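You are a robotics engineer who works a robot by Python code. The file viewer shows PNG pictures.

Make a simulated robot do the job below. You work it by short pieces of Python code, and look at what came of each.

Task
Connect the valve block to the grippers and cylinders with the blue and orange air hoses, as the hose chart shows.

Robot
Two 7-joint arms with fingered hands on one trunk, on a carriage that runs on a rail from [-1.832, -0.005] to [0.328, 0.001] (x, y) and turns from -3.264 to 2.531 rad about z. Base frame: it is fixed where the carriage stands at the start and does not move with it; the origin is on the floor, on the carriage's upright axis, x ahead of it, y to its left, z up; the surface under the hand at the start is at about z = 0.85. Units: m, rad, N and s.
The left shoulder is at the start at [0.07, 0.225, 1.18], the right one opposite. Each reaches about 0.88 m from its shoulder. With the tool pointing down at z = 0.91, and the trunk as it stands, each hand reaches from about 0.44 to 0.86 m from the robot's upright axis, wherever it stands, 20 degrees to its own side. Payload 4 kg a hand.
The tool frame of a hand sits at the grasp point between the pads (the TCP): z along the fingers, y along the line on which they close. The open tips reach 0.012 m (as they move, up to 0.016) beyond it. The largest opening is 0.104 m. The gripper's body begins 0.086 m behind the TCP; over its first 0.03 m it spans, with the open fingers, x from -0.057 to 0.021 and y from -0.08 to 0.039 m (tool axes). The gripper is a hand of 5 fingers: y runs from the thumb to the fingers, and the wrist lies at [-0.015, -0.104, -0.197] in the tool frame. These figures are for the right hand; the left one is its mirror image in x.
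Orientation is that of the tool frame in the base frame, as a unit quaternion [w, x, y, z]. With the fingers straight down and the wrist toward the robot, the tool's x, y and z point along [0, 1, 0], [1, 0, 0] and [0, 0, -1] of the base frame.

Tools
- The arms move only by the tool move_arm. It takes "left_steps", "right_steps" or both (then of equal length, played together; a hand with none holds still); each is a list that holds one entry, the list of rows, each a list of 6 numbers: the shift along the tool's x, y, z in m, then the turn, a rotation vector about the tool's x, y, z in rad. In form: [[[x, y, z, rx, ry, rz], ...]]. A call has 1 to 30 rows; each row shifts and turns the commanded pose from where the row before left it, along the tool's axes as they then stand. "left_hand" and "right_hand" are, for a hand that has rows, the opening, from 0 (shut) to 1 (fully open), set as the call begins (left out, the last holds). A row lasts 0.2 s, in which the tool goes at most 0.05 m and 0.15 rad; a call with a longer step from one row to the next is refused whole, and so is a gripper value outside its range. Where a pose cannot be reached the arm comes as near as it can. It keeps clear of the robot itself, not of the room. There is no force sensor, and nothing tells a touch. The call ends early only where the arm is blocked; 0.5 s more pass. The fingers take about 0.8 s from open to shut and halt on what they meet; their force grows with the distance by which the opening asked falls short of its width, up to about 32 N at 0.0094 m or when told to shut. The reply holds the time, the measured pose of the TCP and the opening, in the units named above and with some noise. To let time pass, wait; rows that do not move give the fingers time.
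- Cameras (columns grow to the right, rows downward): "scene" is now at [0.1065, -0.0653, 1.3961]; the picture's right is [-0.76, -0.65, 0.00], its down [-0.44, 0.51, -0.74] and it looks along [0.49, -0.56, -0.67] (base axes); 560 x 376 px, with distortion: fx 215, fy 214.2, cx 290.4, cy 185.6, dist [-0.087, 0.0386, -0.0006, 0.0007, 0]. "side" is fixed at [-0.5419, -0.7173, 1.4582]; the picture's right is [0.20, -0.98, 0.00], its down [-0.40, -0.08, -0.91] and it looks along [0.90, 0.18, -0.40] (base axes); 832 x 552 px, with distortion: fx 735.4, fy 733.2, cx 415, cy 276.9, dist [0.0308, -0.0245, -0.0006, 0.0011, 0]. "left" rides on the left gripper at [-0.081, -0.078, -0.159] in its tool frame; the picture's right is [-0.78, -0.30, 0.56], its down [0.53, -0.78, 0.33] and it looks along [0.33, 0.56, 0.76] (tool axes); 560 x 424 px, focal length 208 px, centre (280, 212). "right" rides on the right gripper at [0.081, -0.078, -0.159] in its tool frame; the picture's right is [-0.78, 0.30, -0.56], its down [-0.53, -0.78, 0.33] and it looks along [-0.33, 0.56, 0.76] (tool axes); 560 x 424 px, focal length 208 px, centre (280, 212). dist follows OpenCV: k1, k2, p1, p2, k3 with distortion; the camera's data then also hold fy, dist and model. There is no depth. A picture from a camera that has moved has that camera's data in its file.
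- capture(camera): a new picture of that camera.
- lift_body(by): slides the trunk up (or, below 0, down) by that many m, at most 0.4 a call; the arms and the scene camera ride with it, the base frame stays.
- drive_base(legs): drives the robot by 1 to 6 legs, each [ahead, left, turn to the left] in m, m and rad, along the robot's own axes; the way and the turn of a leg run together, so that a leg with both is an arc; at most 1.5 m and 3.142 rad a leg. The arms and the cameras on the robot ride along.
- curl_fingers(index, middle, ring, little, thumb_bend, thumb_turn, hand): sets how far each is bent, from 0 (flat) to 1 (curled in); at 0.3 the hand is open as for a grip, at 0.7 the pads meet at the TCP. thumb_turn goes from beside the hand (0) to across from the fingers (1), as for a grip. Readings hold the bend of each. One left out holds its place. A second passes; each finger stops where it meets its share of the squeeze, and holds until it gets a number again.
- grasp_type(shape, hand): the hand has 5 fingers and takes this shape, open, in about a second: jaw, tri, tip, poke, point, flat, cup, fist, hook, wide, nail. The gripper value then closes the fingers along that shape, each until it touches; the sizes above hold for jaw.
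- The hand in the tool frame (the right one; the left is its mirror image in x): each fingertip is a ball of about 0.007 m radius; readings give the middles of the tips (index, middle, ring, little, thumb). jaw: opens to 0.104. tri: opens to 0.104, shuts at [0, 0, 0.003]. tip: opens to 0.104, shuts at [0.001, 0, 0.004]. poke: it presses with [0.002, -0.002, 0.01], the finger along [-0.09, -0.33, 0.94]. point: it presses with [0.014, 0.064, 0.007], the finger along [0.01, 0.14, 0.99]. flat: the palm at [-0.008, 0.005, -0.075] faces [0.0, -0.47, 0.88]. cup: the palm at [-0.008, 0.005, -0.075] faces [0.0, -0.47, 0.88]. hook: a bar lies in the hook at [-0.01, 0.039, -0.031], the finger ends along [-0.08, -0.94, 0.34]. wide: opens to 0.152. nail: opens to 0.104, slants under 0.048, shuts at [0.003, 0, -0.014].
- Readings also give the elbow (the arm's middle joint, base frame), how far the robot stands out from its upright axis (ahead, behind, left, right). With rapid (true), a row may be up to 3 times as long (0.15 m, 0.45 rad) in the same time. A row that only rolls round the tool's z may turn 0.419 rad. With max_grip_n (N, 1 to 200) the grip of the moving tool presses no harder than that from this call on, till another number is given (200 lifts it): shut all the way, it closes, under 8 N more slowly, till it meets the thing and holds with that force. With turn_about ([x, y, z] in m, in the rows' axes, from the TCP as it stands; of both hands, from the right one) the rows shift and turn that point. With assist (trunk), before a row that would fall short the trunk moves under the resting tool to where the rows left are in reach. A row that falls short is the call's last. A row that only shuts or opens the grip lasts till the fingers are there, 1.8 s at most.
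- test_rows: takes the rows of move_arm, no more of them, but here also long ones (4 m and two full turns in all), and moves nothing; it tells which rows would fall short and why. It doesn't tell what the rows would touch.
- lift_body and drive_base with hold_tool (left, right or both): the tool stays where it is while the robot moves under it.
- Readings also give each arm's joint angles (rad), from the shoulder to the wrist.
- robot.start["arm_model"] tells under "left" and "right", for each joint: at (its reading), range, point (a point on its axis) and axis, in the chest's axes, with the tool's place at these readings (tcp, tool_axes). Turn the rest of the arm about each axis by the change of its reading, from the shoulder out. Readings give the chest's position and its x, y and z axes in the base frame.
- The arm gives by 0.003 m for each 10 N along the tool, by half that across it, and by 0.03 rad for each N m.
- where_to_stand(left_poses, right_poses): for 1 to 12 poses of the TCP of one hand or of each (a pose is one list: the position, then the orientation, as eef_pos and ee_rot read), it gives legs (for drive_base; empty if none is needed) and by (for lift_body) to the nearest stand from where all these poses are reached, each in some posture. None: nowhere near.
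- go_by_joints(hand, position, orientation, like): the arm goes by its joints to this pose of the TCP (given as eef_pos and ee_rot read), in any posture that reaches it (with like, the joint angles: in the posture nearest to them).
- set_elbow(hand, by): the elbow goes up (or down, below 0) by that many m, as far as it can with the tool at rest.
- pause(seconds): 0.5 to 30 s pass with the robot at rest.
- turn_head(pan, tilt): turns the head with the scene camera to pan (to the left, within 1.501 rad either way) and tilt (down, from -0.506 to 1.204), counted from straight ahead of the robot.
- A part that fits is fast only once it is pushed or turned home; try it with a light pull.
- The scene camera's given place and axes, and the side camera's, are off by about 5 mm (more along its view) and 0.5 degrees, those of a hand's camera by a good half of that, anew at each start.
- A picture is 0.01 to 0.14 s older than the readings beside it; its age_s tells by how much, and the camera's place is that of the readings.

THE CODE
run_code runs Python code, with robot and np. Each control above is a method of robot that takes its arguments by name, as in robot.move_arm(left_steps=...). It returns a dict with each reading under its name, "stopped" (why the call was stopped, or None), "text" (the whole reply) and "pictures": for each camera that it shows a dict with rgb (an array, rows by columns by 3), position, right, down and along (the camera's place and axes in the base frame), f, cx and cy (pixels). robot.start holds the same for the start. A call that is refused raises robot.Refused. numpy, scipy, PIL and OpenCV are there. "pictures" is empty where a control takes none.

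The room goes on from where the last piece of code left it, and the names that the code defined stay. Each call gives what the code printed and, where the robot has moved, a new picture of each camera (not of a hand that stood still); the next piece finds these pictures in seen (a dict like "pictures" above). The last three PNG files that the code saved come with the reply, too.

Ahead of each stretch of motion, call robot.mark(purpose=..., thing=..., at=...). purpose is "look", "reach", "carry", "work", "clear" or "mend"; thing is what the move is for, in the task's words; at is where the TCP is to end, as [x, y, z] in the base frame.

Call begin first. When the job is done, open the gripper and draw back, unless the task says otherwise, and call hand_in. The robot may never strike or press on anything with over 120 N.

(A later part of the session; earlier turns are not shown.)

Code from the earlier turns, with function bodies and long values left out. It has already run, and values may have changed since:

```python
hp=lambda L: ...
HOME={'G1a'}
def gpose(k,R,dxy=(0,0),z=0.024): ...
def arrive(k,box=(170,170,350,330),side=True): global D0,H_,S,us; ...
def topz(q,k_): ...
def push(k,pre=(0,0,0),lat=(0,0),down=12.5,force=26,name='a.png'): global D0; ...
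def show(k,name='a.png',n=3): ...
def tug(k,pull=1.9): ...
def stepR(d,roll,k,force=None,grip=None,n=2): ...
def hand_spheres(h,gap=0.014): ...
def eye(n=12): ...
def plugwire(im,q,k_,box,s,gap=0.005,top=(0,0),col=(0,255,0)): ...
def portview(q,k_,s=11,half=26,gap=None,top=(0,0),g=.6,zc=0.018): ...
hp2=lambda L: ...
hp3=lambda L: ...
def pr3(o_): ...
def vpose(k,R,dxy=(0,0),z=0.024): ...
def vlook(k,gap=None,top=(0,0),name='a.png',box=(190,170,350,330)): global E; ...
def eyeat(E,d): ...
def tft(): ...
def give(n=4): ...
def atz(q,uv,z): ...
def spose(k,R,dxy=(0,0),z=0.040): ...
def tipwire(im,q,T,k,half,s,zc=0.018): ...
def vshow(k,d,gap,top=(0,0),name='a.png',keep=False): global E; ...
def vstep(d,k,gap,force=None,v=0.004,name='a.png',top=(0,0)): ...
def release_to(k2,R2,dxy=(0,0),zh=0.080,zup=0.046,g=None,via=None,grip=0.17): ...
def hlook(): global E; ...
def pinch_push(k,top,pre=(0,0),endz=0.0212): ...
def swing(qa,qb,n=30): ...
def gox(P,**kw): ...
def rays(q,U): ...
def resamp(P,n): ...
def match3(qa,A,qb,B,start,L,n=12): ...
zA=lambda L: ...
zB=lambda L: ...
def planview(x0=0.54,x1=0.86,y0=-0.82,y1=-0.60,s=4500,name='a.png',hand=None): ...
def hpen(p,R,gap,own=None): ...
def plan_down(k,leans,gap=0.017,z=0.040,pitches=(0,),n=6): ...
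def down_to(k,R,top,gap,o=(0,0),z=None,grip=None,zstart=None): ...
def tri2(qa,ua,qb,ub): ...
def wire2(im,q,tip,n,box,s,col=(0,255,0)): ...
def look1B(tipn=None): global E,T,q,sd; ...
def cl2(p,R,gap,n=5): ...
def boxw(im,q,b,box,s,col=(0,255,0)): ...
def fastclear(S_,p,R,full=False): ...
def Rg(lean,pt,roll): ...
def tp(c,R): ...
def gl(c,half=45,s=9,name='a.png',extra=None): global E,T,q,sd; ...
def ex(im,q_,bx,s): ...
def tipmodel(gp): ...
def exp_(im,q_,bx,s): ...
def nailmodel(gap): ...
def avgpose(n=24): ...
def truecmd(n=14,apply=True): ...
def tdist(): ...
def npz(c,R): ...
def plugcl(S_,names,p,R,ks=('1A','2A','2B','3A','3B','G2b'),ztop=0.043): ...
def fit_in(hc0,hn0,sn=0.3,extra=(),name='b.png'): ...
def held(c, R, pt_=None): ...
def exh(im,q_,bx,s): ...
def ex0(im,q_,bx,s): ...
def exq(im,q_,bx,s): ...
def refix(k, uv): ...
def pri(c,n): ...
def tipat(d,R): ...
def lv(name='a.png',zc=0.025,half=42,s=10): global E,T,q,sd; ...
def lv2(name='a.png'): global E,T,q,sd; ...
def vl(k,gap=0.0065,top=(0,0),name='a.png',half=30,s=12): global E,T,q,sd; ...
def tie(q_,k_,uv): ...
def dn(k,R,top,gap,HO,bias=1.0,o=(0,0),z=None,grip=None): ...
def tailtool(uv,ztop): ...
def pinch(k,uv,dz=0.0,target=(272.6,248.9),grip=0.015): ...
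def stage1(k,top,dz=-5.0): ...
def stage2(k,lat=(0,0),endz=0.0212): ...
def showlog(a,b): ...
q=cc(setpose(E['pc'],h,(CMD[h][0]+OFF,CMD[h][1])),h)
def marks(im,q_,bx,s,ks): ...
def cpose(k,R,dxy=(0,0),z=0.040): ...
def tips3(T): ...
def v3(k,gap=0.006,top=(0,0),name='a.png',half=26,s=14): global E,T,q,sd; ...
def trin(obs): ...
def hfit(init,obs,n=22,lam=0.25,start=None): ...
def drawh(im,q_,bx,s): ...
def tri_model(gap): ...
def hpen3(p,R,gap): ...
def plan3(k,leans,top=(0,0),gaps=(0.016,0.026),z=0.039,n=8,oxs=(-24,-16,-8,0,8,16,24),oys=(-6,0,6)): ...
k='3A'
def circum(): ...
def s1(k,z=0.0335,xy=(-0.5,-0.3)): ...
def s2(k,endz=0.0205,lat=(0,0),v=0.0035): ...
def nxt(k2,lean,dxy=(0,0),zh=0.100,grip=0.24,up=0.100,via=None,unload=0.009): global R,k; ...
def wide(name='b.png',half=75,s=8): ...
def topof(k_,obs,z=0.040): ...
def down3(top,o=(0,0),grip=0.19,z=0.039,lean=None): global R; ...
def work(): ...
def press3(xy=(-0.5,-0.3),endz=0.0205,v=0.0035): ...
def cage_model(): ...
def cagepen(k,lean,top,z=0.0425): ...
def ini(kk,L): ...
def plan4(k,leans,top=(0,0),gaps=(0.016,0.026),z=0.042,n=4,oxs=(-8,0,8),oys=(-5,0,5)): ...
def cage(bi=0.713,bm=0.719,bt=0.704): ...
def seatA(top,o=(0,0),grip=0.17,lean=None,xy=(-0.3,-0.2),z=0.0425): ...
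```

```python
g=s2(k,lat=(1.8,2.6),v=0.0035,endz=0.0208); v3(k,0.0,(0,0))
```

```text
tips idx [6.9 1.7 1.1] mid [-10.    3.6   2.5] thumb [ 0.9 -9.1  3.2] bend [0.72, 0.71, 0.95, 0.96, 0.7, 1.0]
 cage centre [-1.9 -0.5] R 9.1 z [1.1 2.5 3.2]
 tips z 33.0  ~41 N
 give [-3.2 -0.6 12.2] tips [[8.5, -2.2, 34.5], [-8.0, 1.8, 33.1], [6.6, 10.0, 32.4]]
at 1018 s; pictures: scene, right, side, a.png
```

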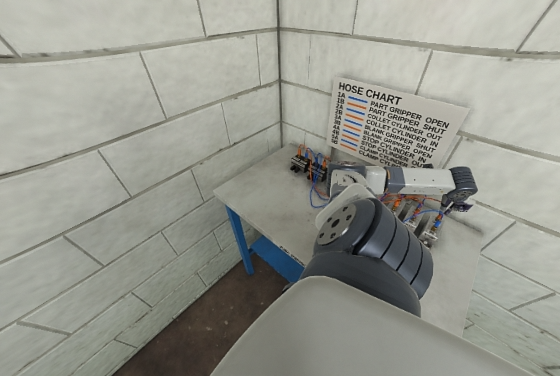

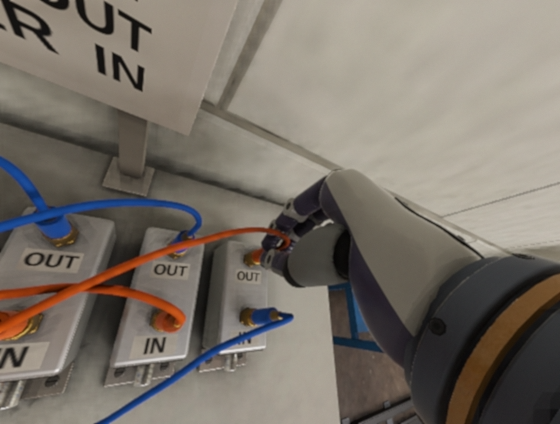

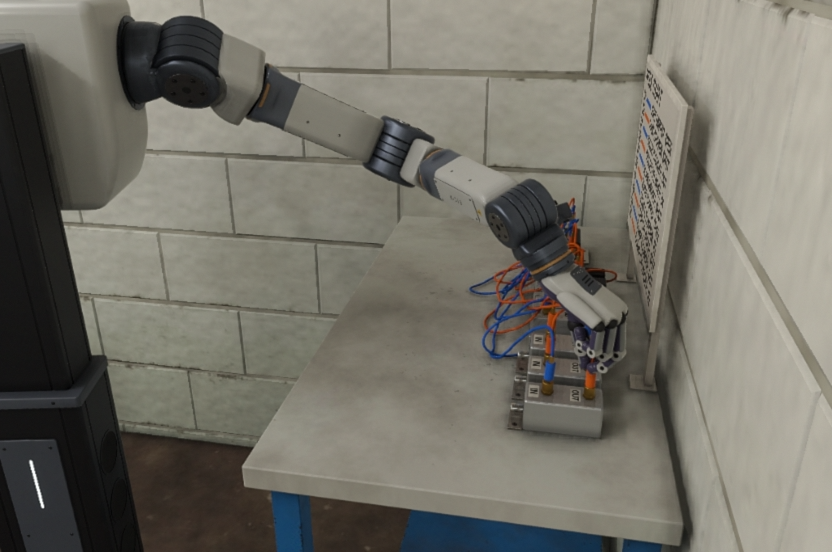

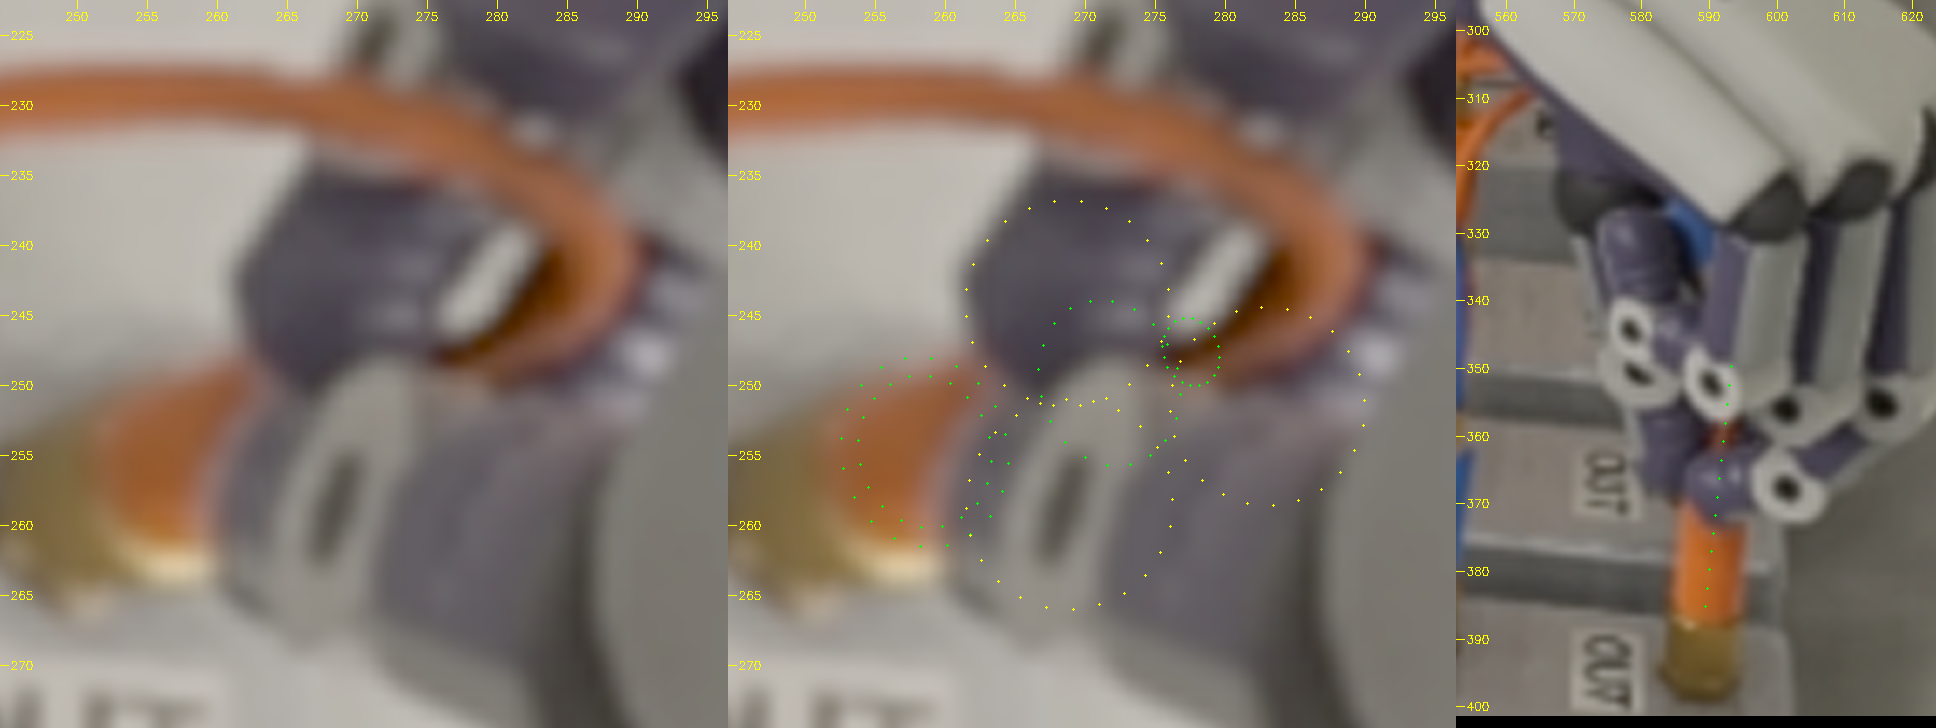

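```python
HOME.add('C3o')
if nxt('C3i',-8,(0,-1),zh=0.085,grip=0.17,up=0.085,unload=0.012): v3(k,0.005,(0,-1)); wide(half=100,s=6); qN=q
```

```text
7 rows; clear (0.0634, 'C3', 'mid')
 give [ 1.2  0.2 -2.1] tips [[9.9, -17.1, 82.6], [-7.0, -15.3, 82.7], [5.4, 16.4, 83.2]]
at 1020 s; pictures: scene, right, left, side, a.png, b.png
```

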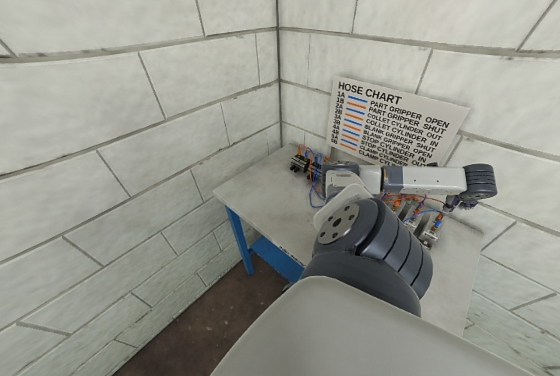

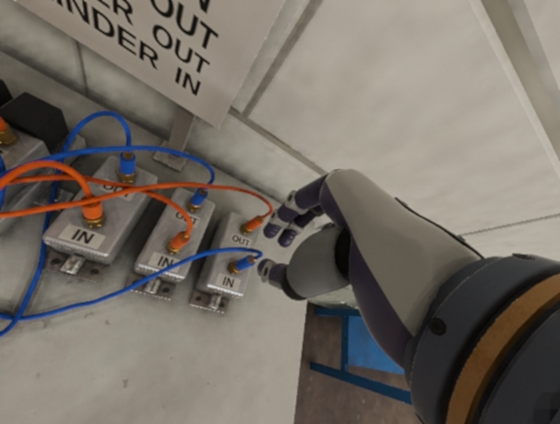

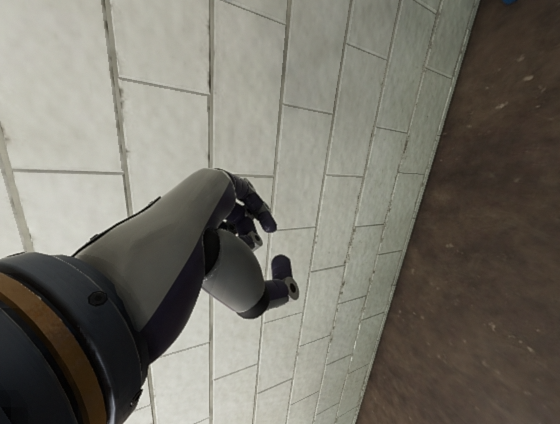

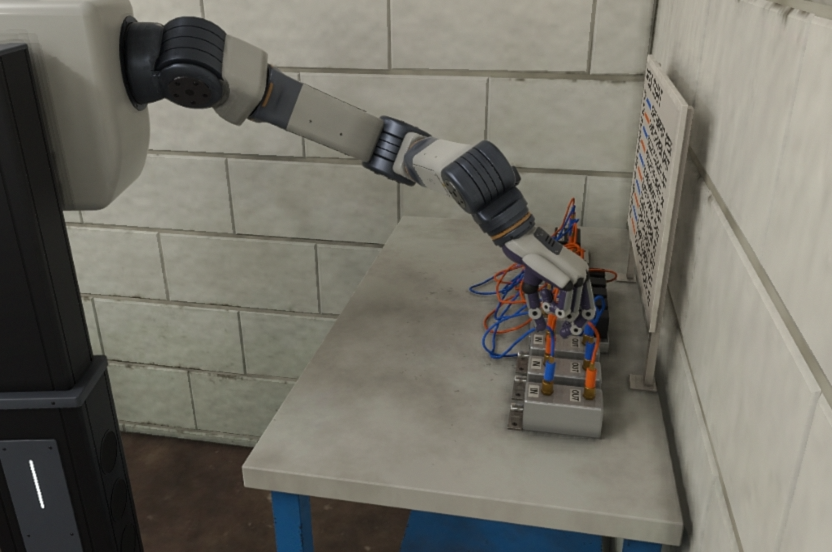

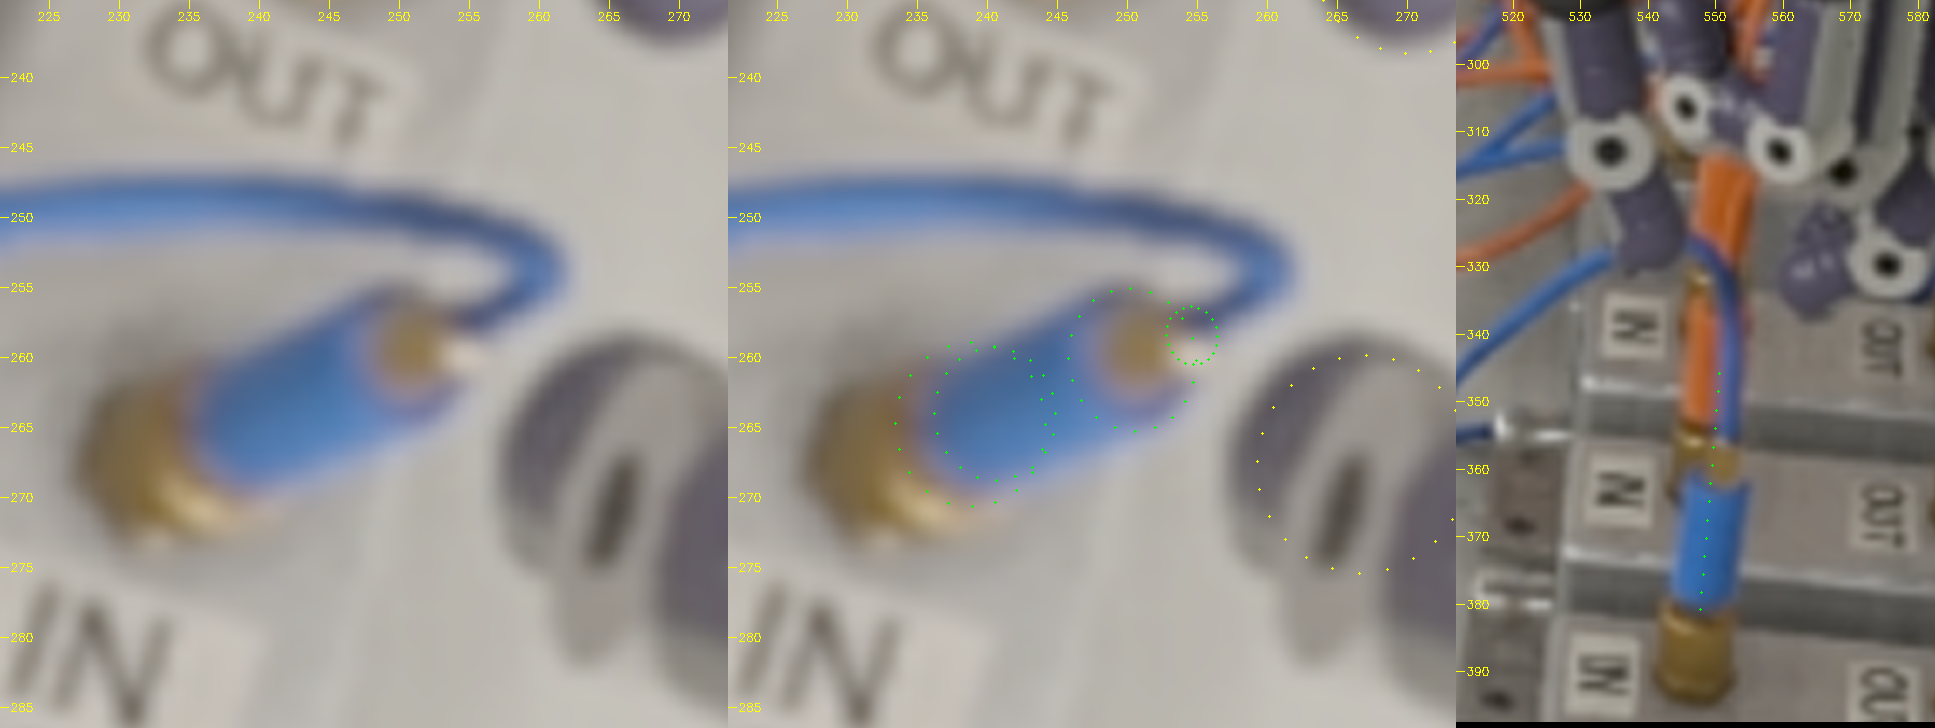

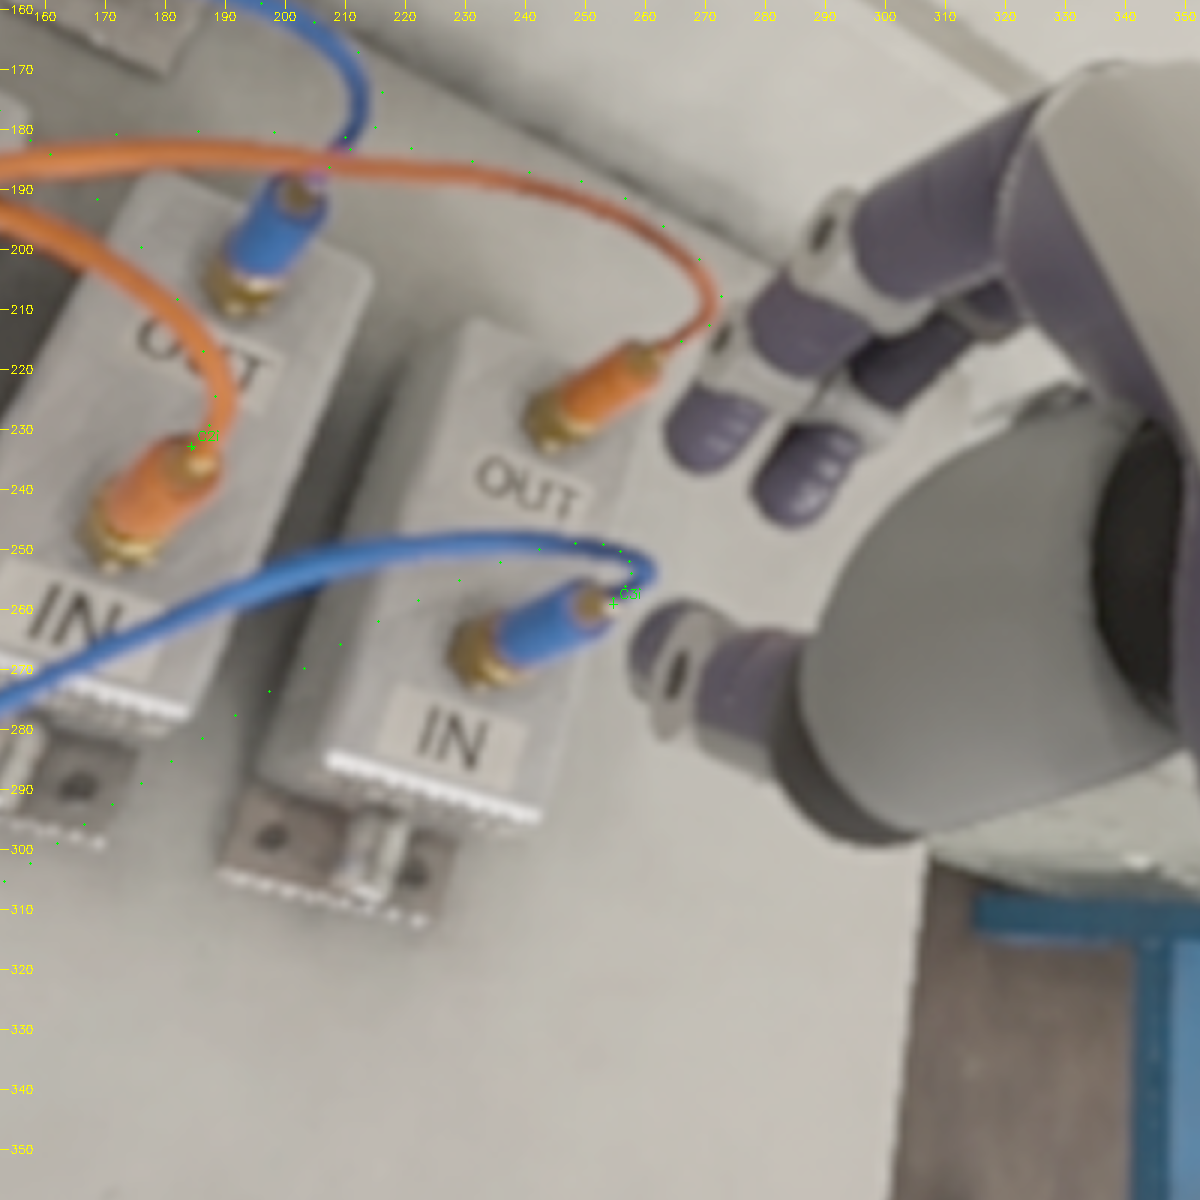

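```python
seatA((-0.3,-1.8),o=(0,0),grip=0.17,xy=(0.0,0.0))
```

```text
[ 1.  -0.5 -1.8]
 give [ 1.  -0.5 -1.8] tips [[9.0, -18.6, 40.2], [-7.9, -16.8, 40.3], [4.6, 14.9, 40.8]]
 tips idx [6.2 4.4 2. ] mid [-11.3   6.    2.2] thumb [ 0.  -9.3  3.2] bend [0.71, 0.71, 0.95, 0.96, 0.69, 1.0]
 cage centre [-3.   0.3] R 10.1 z [2.  2.2 3.2]
 tips idx [ 7.1 -1.7  1.8] mid [-9.9  6.7  1.7] thumb [-1.3 -8.5  2.5] bend [0.72, 0.7, 0.95, 0.96, 0.69, 1.0]
 cage centre [-2.1  1.1] R 9.6 z [1.8 1.7 2.5]
 tips z 38.5  ~15 N
 give [-0.6 -0.3  4.5] tips [[9.7, 0.8, 39.3], [-8.3, -5.2, 39.4], [2.3, 8.7, 38.6]]
 cage centre [-2.1  1.1] R 9.6 z [1.8 1.7 2.5]
 cage off axis [ 0.6 -0.4]
at 1025 s; pictures: scene, right, side, b.png, a.png
```

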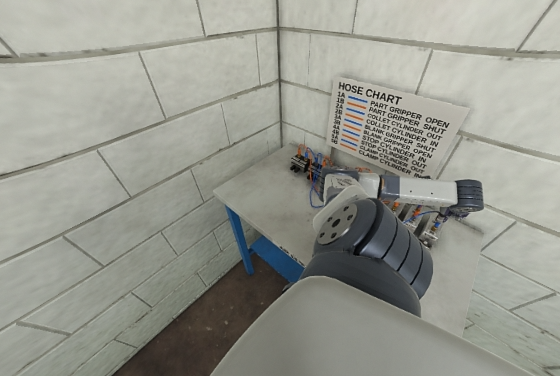

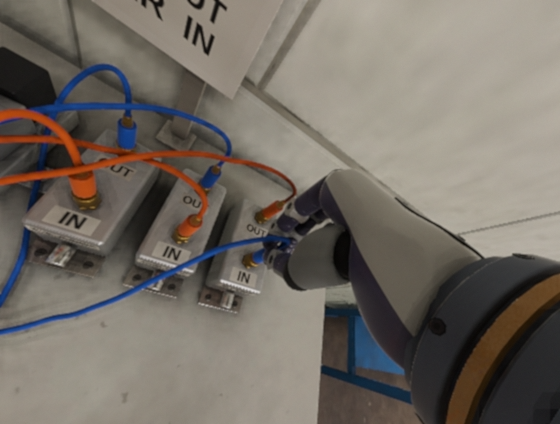

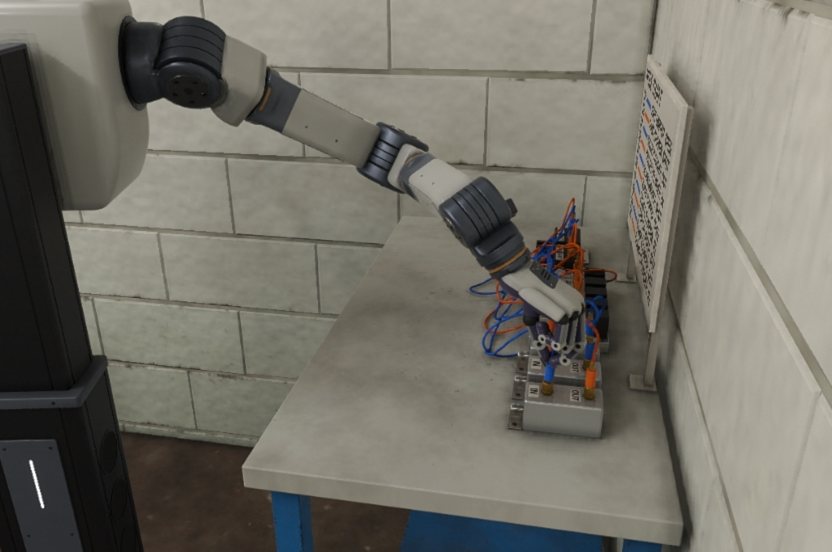

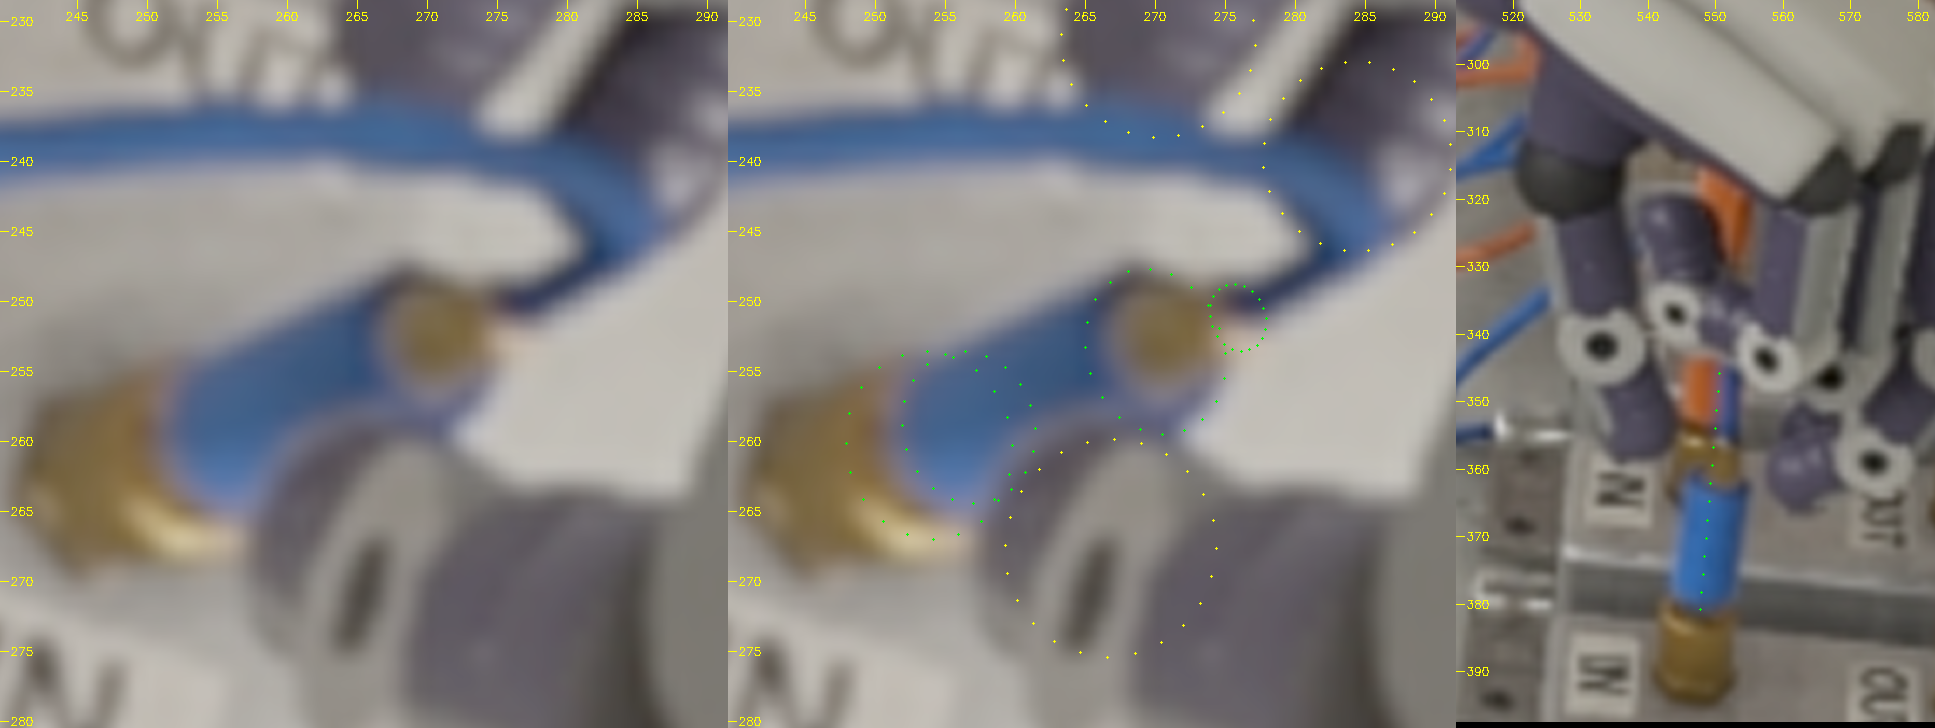

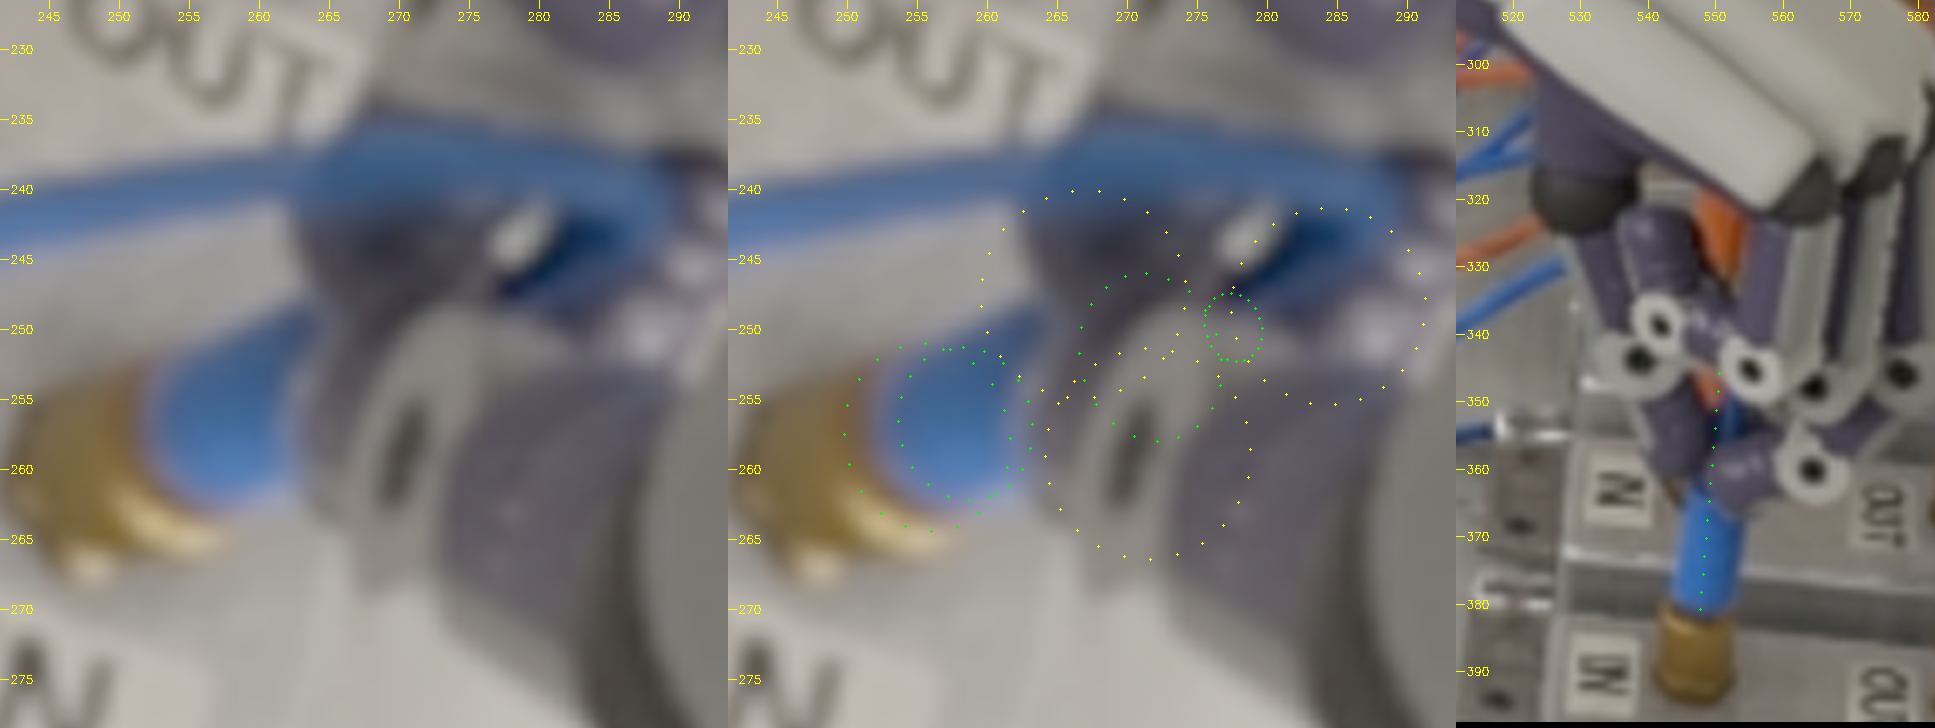

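```python
g=s2(k,lat=(0.0,1.1),v=0.004,endz=0.0215); v3(k,0.0,(0,0))
```

```text
tips idx [5.8 6.5 3.1] mid [-10.5   2.6   1.4] thumb [ 1.8 -8.1  3.4] bend [0.7, 0.72, 0.95, 0.96, 0.7, 1.0]
 cage centre [-1.4  0.6] R 9.3 z [3.1 1.4 3.4]
 tips z 31.6  ~34 N
 give [-1.2  0.9 10.1] tips [[7.0, -5.5, 31.1], [-8.6, 0.7, 32.8], [5.1, 9.6, 30.8]]
at 1027 s; pictures: scene, right, side, a.png
```

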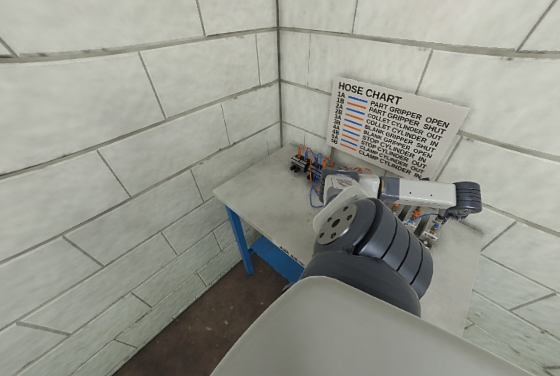

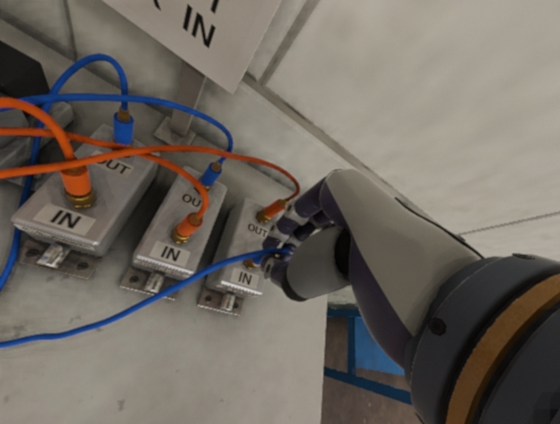

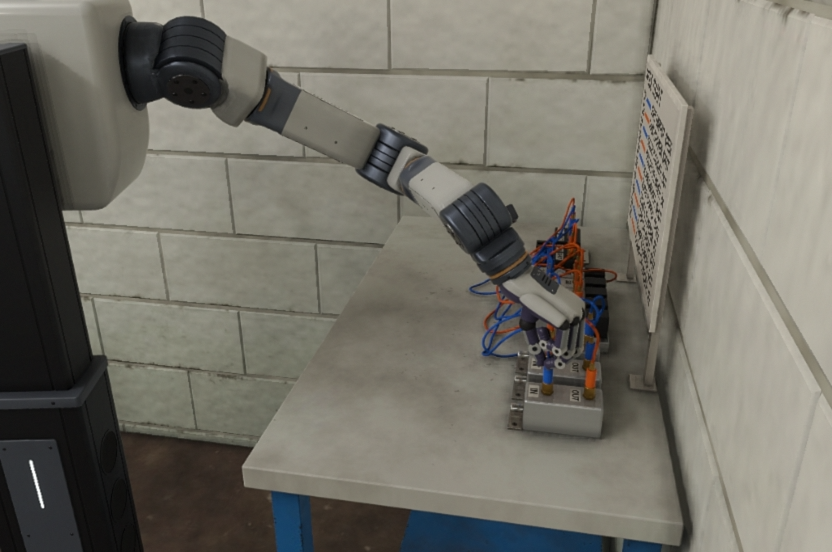

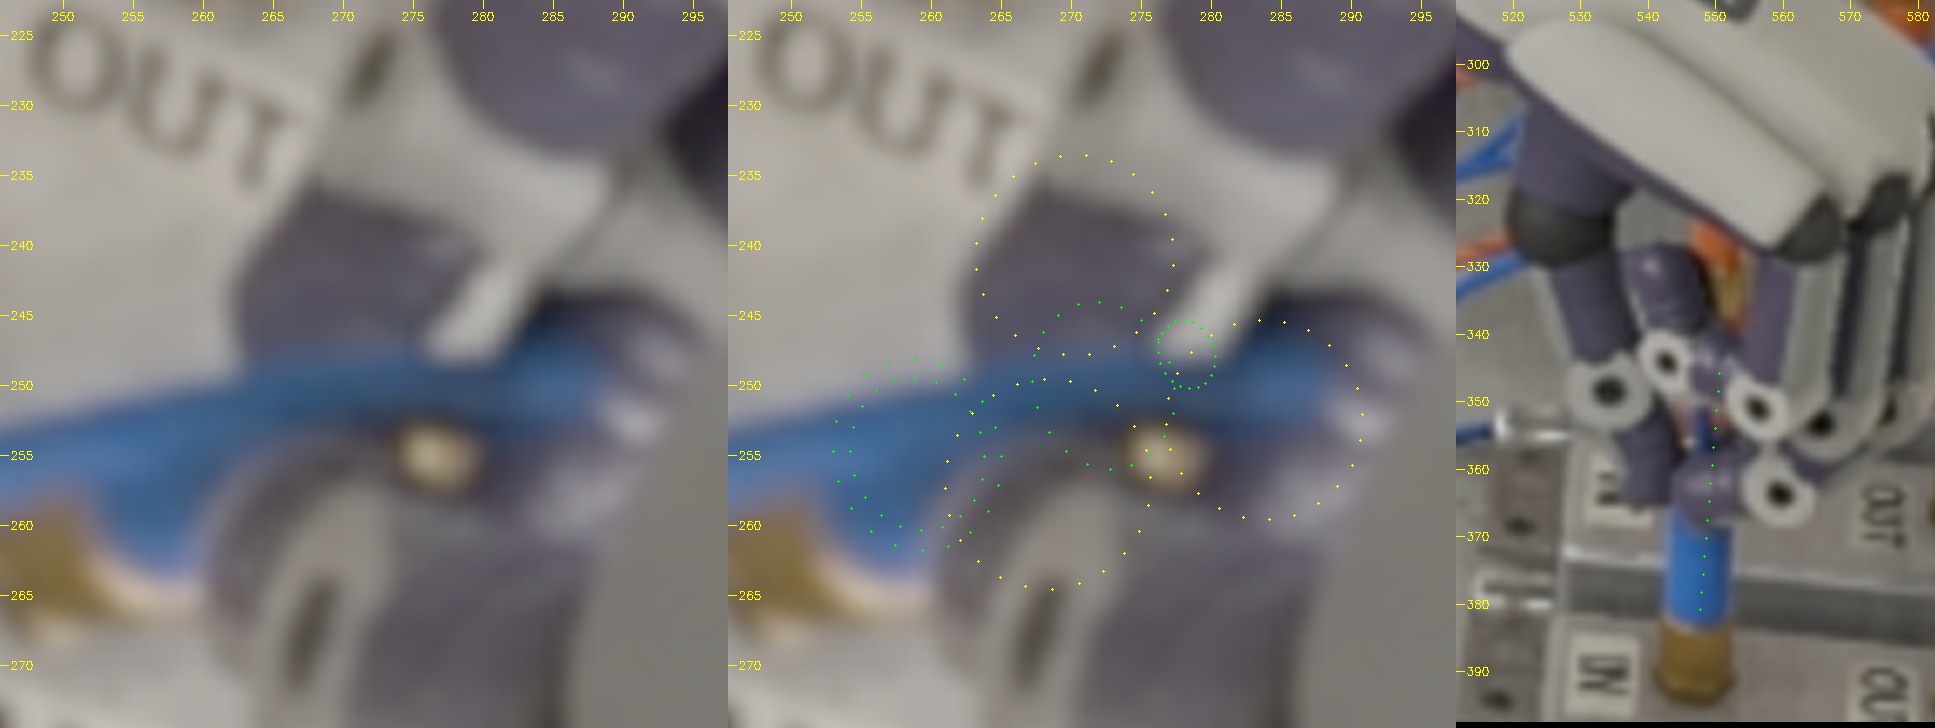

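```python
HOME.add('C3i')
if nxt('C2i',-30,(-2,0),zh=0.090,grip=0.17,up=0.085,unload=0.010): v3(k,0.005,(-2,0)); wide(half=110,s=6); qO=q
```

```text
8 rows; clear (0.0625, 'C3', 'index')
 give [-0.8  0.4 -0.7] tips [[-0.2, -19.9, 88.2], [-15.2, -9.4, 88.3], [8.6, 13.8, 89.5]]
at 1029 s; pictures: scene, right, side, a.png, b.png
```

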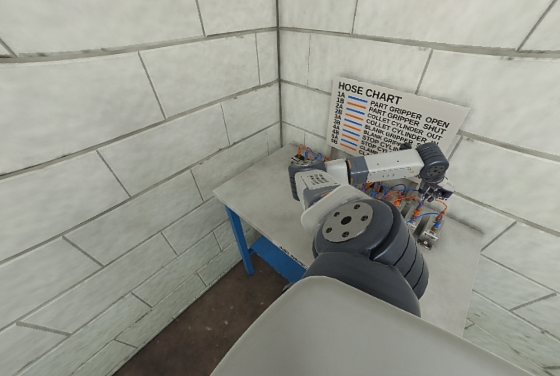

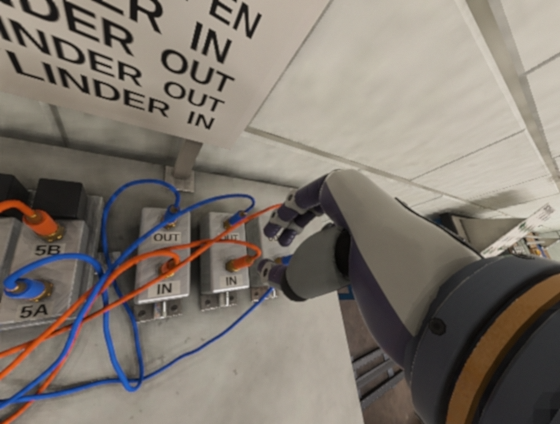

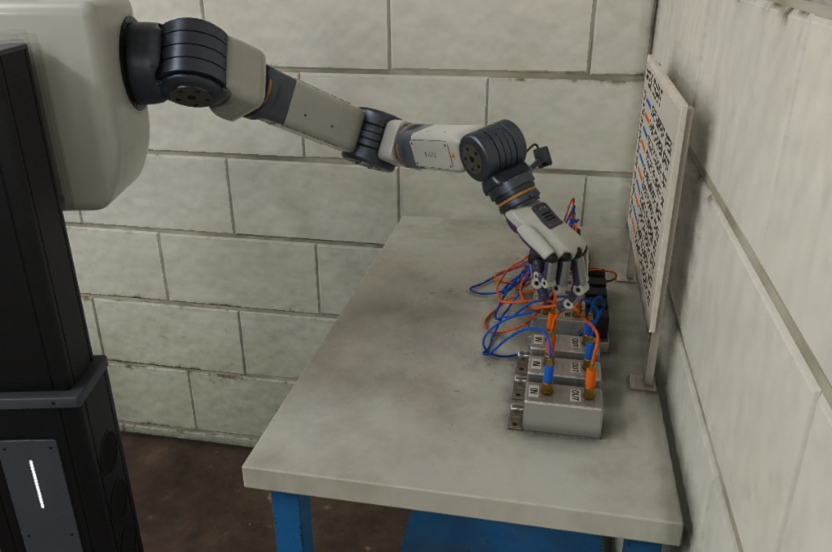

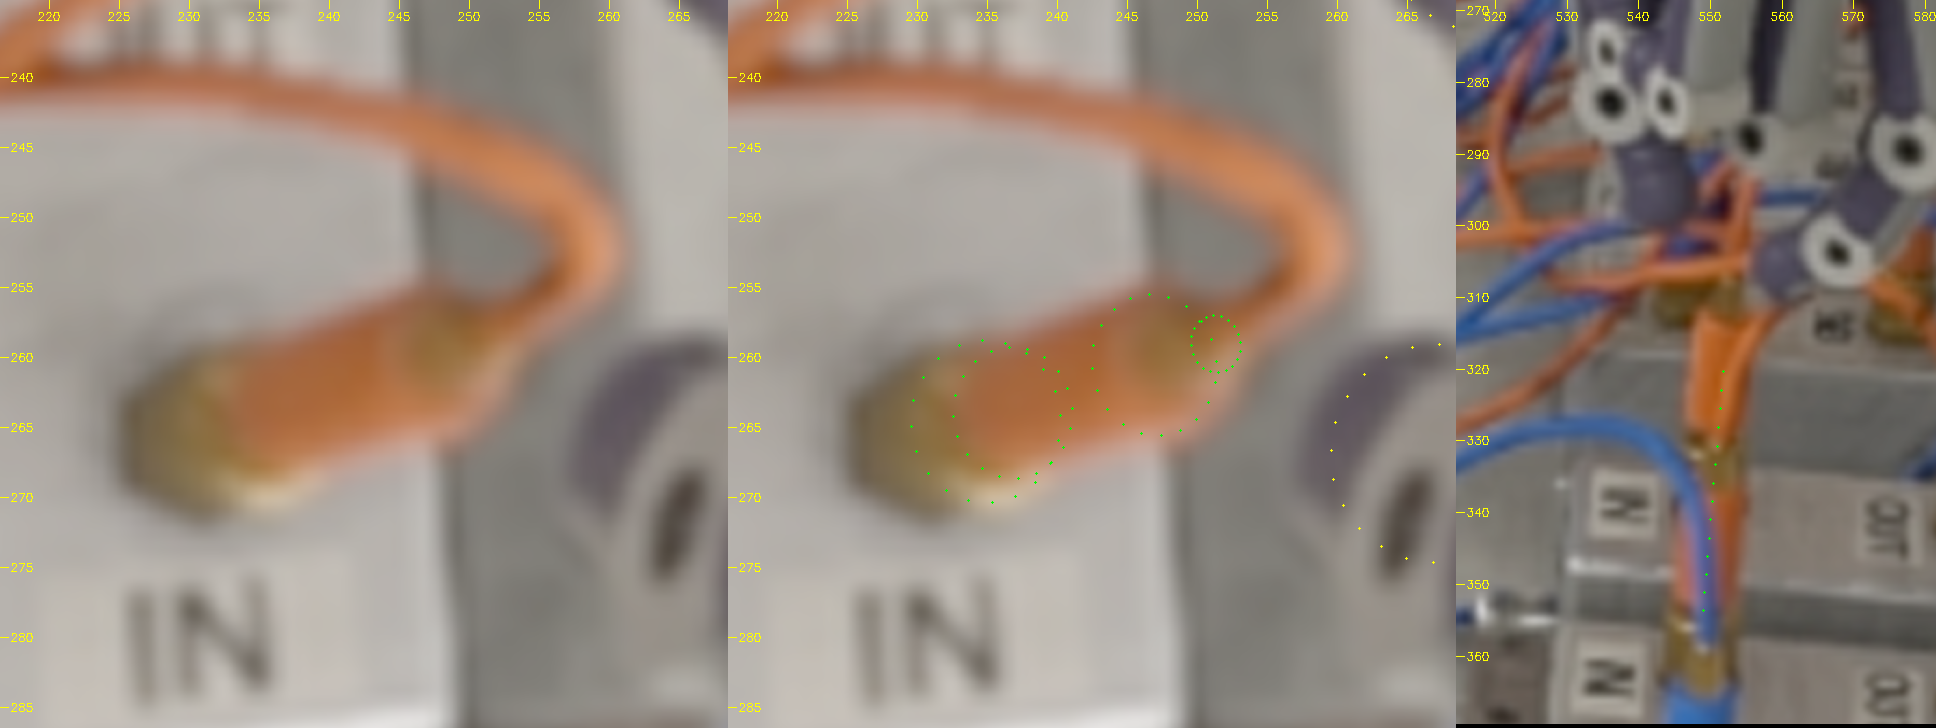

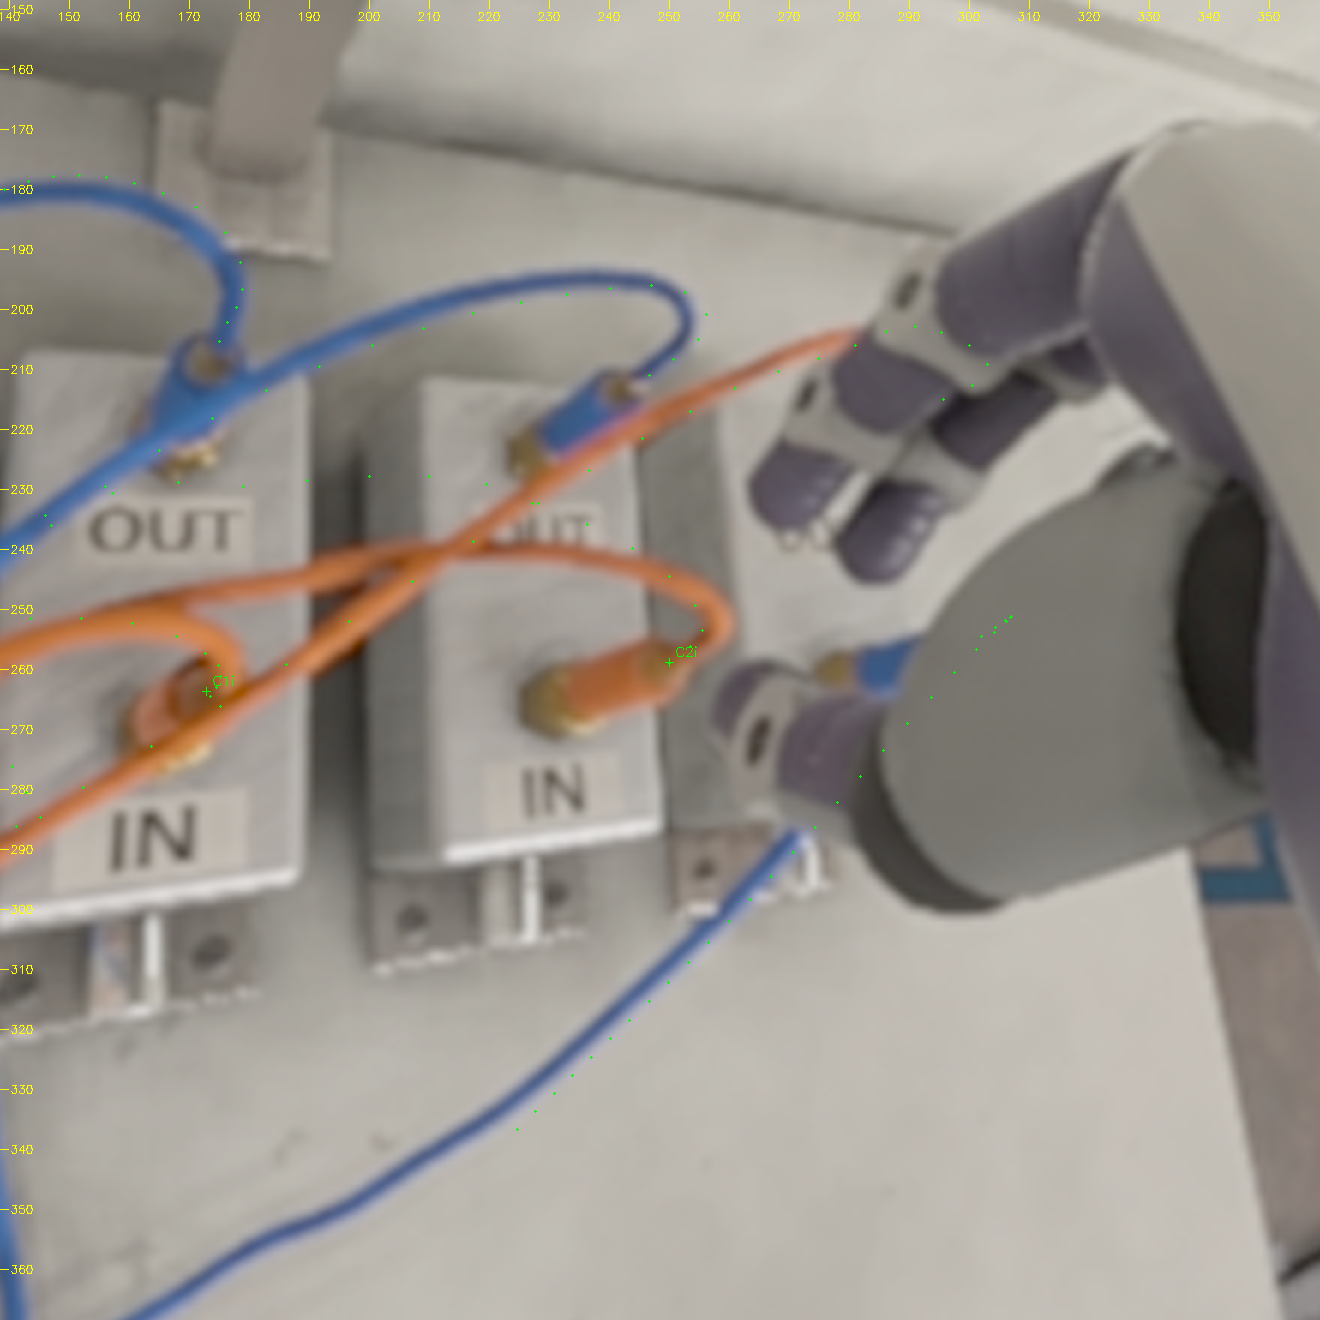

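```python
seatA((-2.3,-0.2),o=(0,0),grip=0.17,xy=(0.0,0.0))
```

```text
[-0.1 -0.8 -1. ]
 give [-0.1 -0.8 -1. ] tips [[-0.7, -21.0, 40.5], [-15.6, -10.5, 40.6], [8.2, 12.7, 41.8]]
 tips idx [6.8 4.9 2.7] mid [-11.    4.    1.6] thumb [-0.5 -8.1  2.7] bend [0.71, 0.71, 0.95, 0.96, 0.71, 1.0]
 cage centre [-1.9  1.3] R 9.5 z [2.7 1.6 2.7]
 tips idx [7.3 5.5 2.9] mid [-11.7   5.6   2.9] thumb [-0.7 -7.2  3.4] bend [0.71, 0.71, 0.95, 0.96, 0.7, 1.0]
 cage centre [-2.2  2.6] R 9.9 z [2.9 2.9 3.4]
 tips z 36.6  ~9 N
 give [-2.   1.1  2.6] tips [[5.2, -8.7, 36.3], [-11.3, 0.7, 36.3], [4.6, 6.3, 35.8]]
 cage centre [-2.2  2.6] R 9.9 z [2.9 2.9 3.4]
 cage off axis [-1.2 -1.2]
at 1034 s; pictures: scene, right, side, b.png, a.png
```

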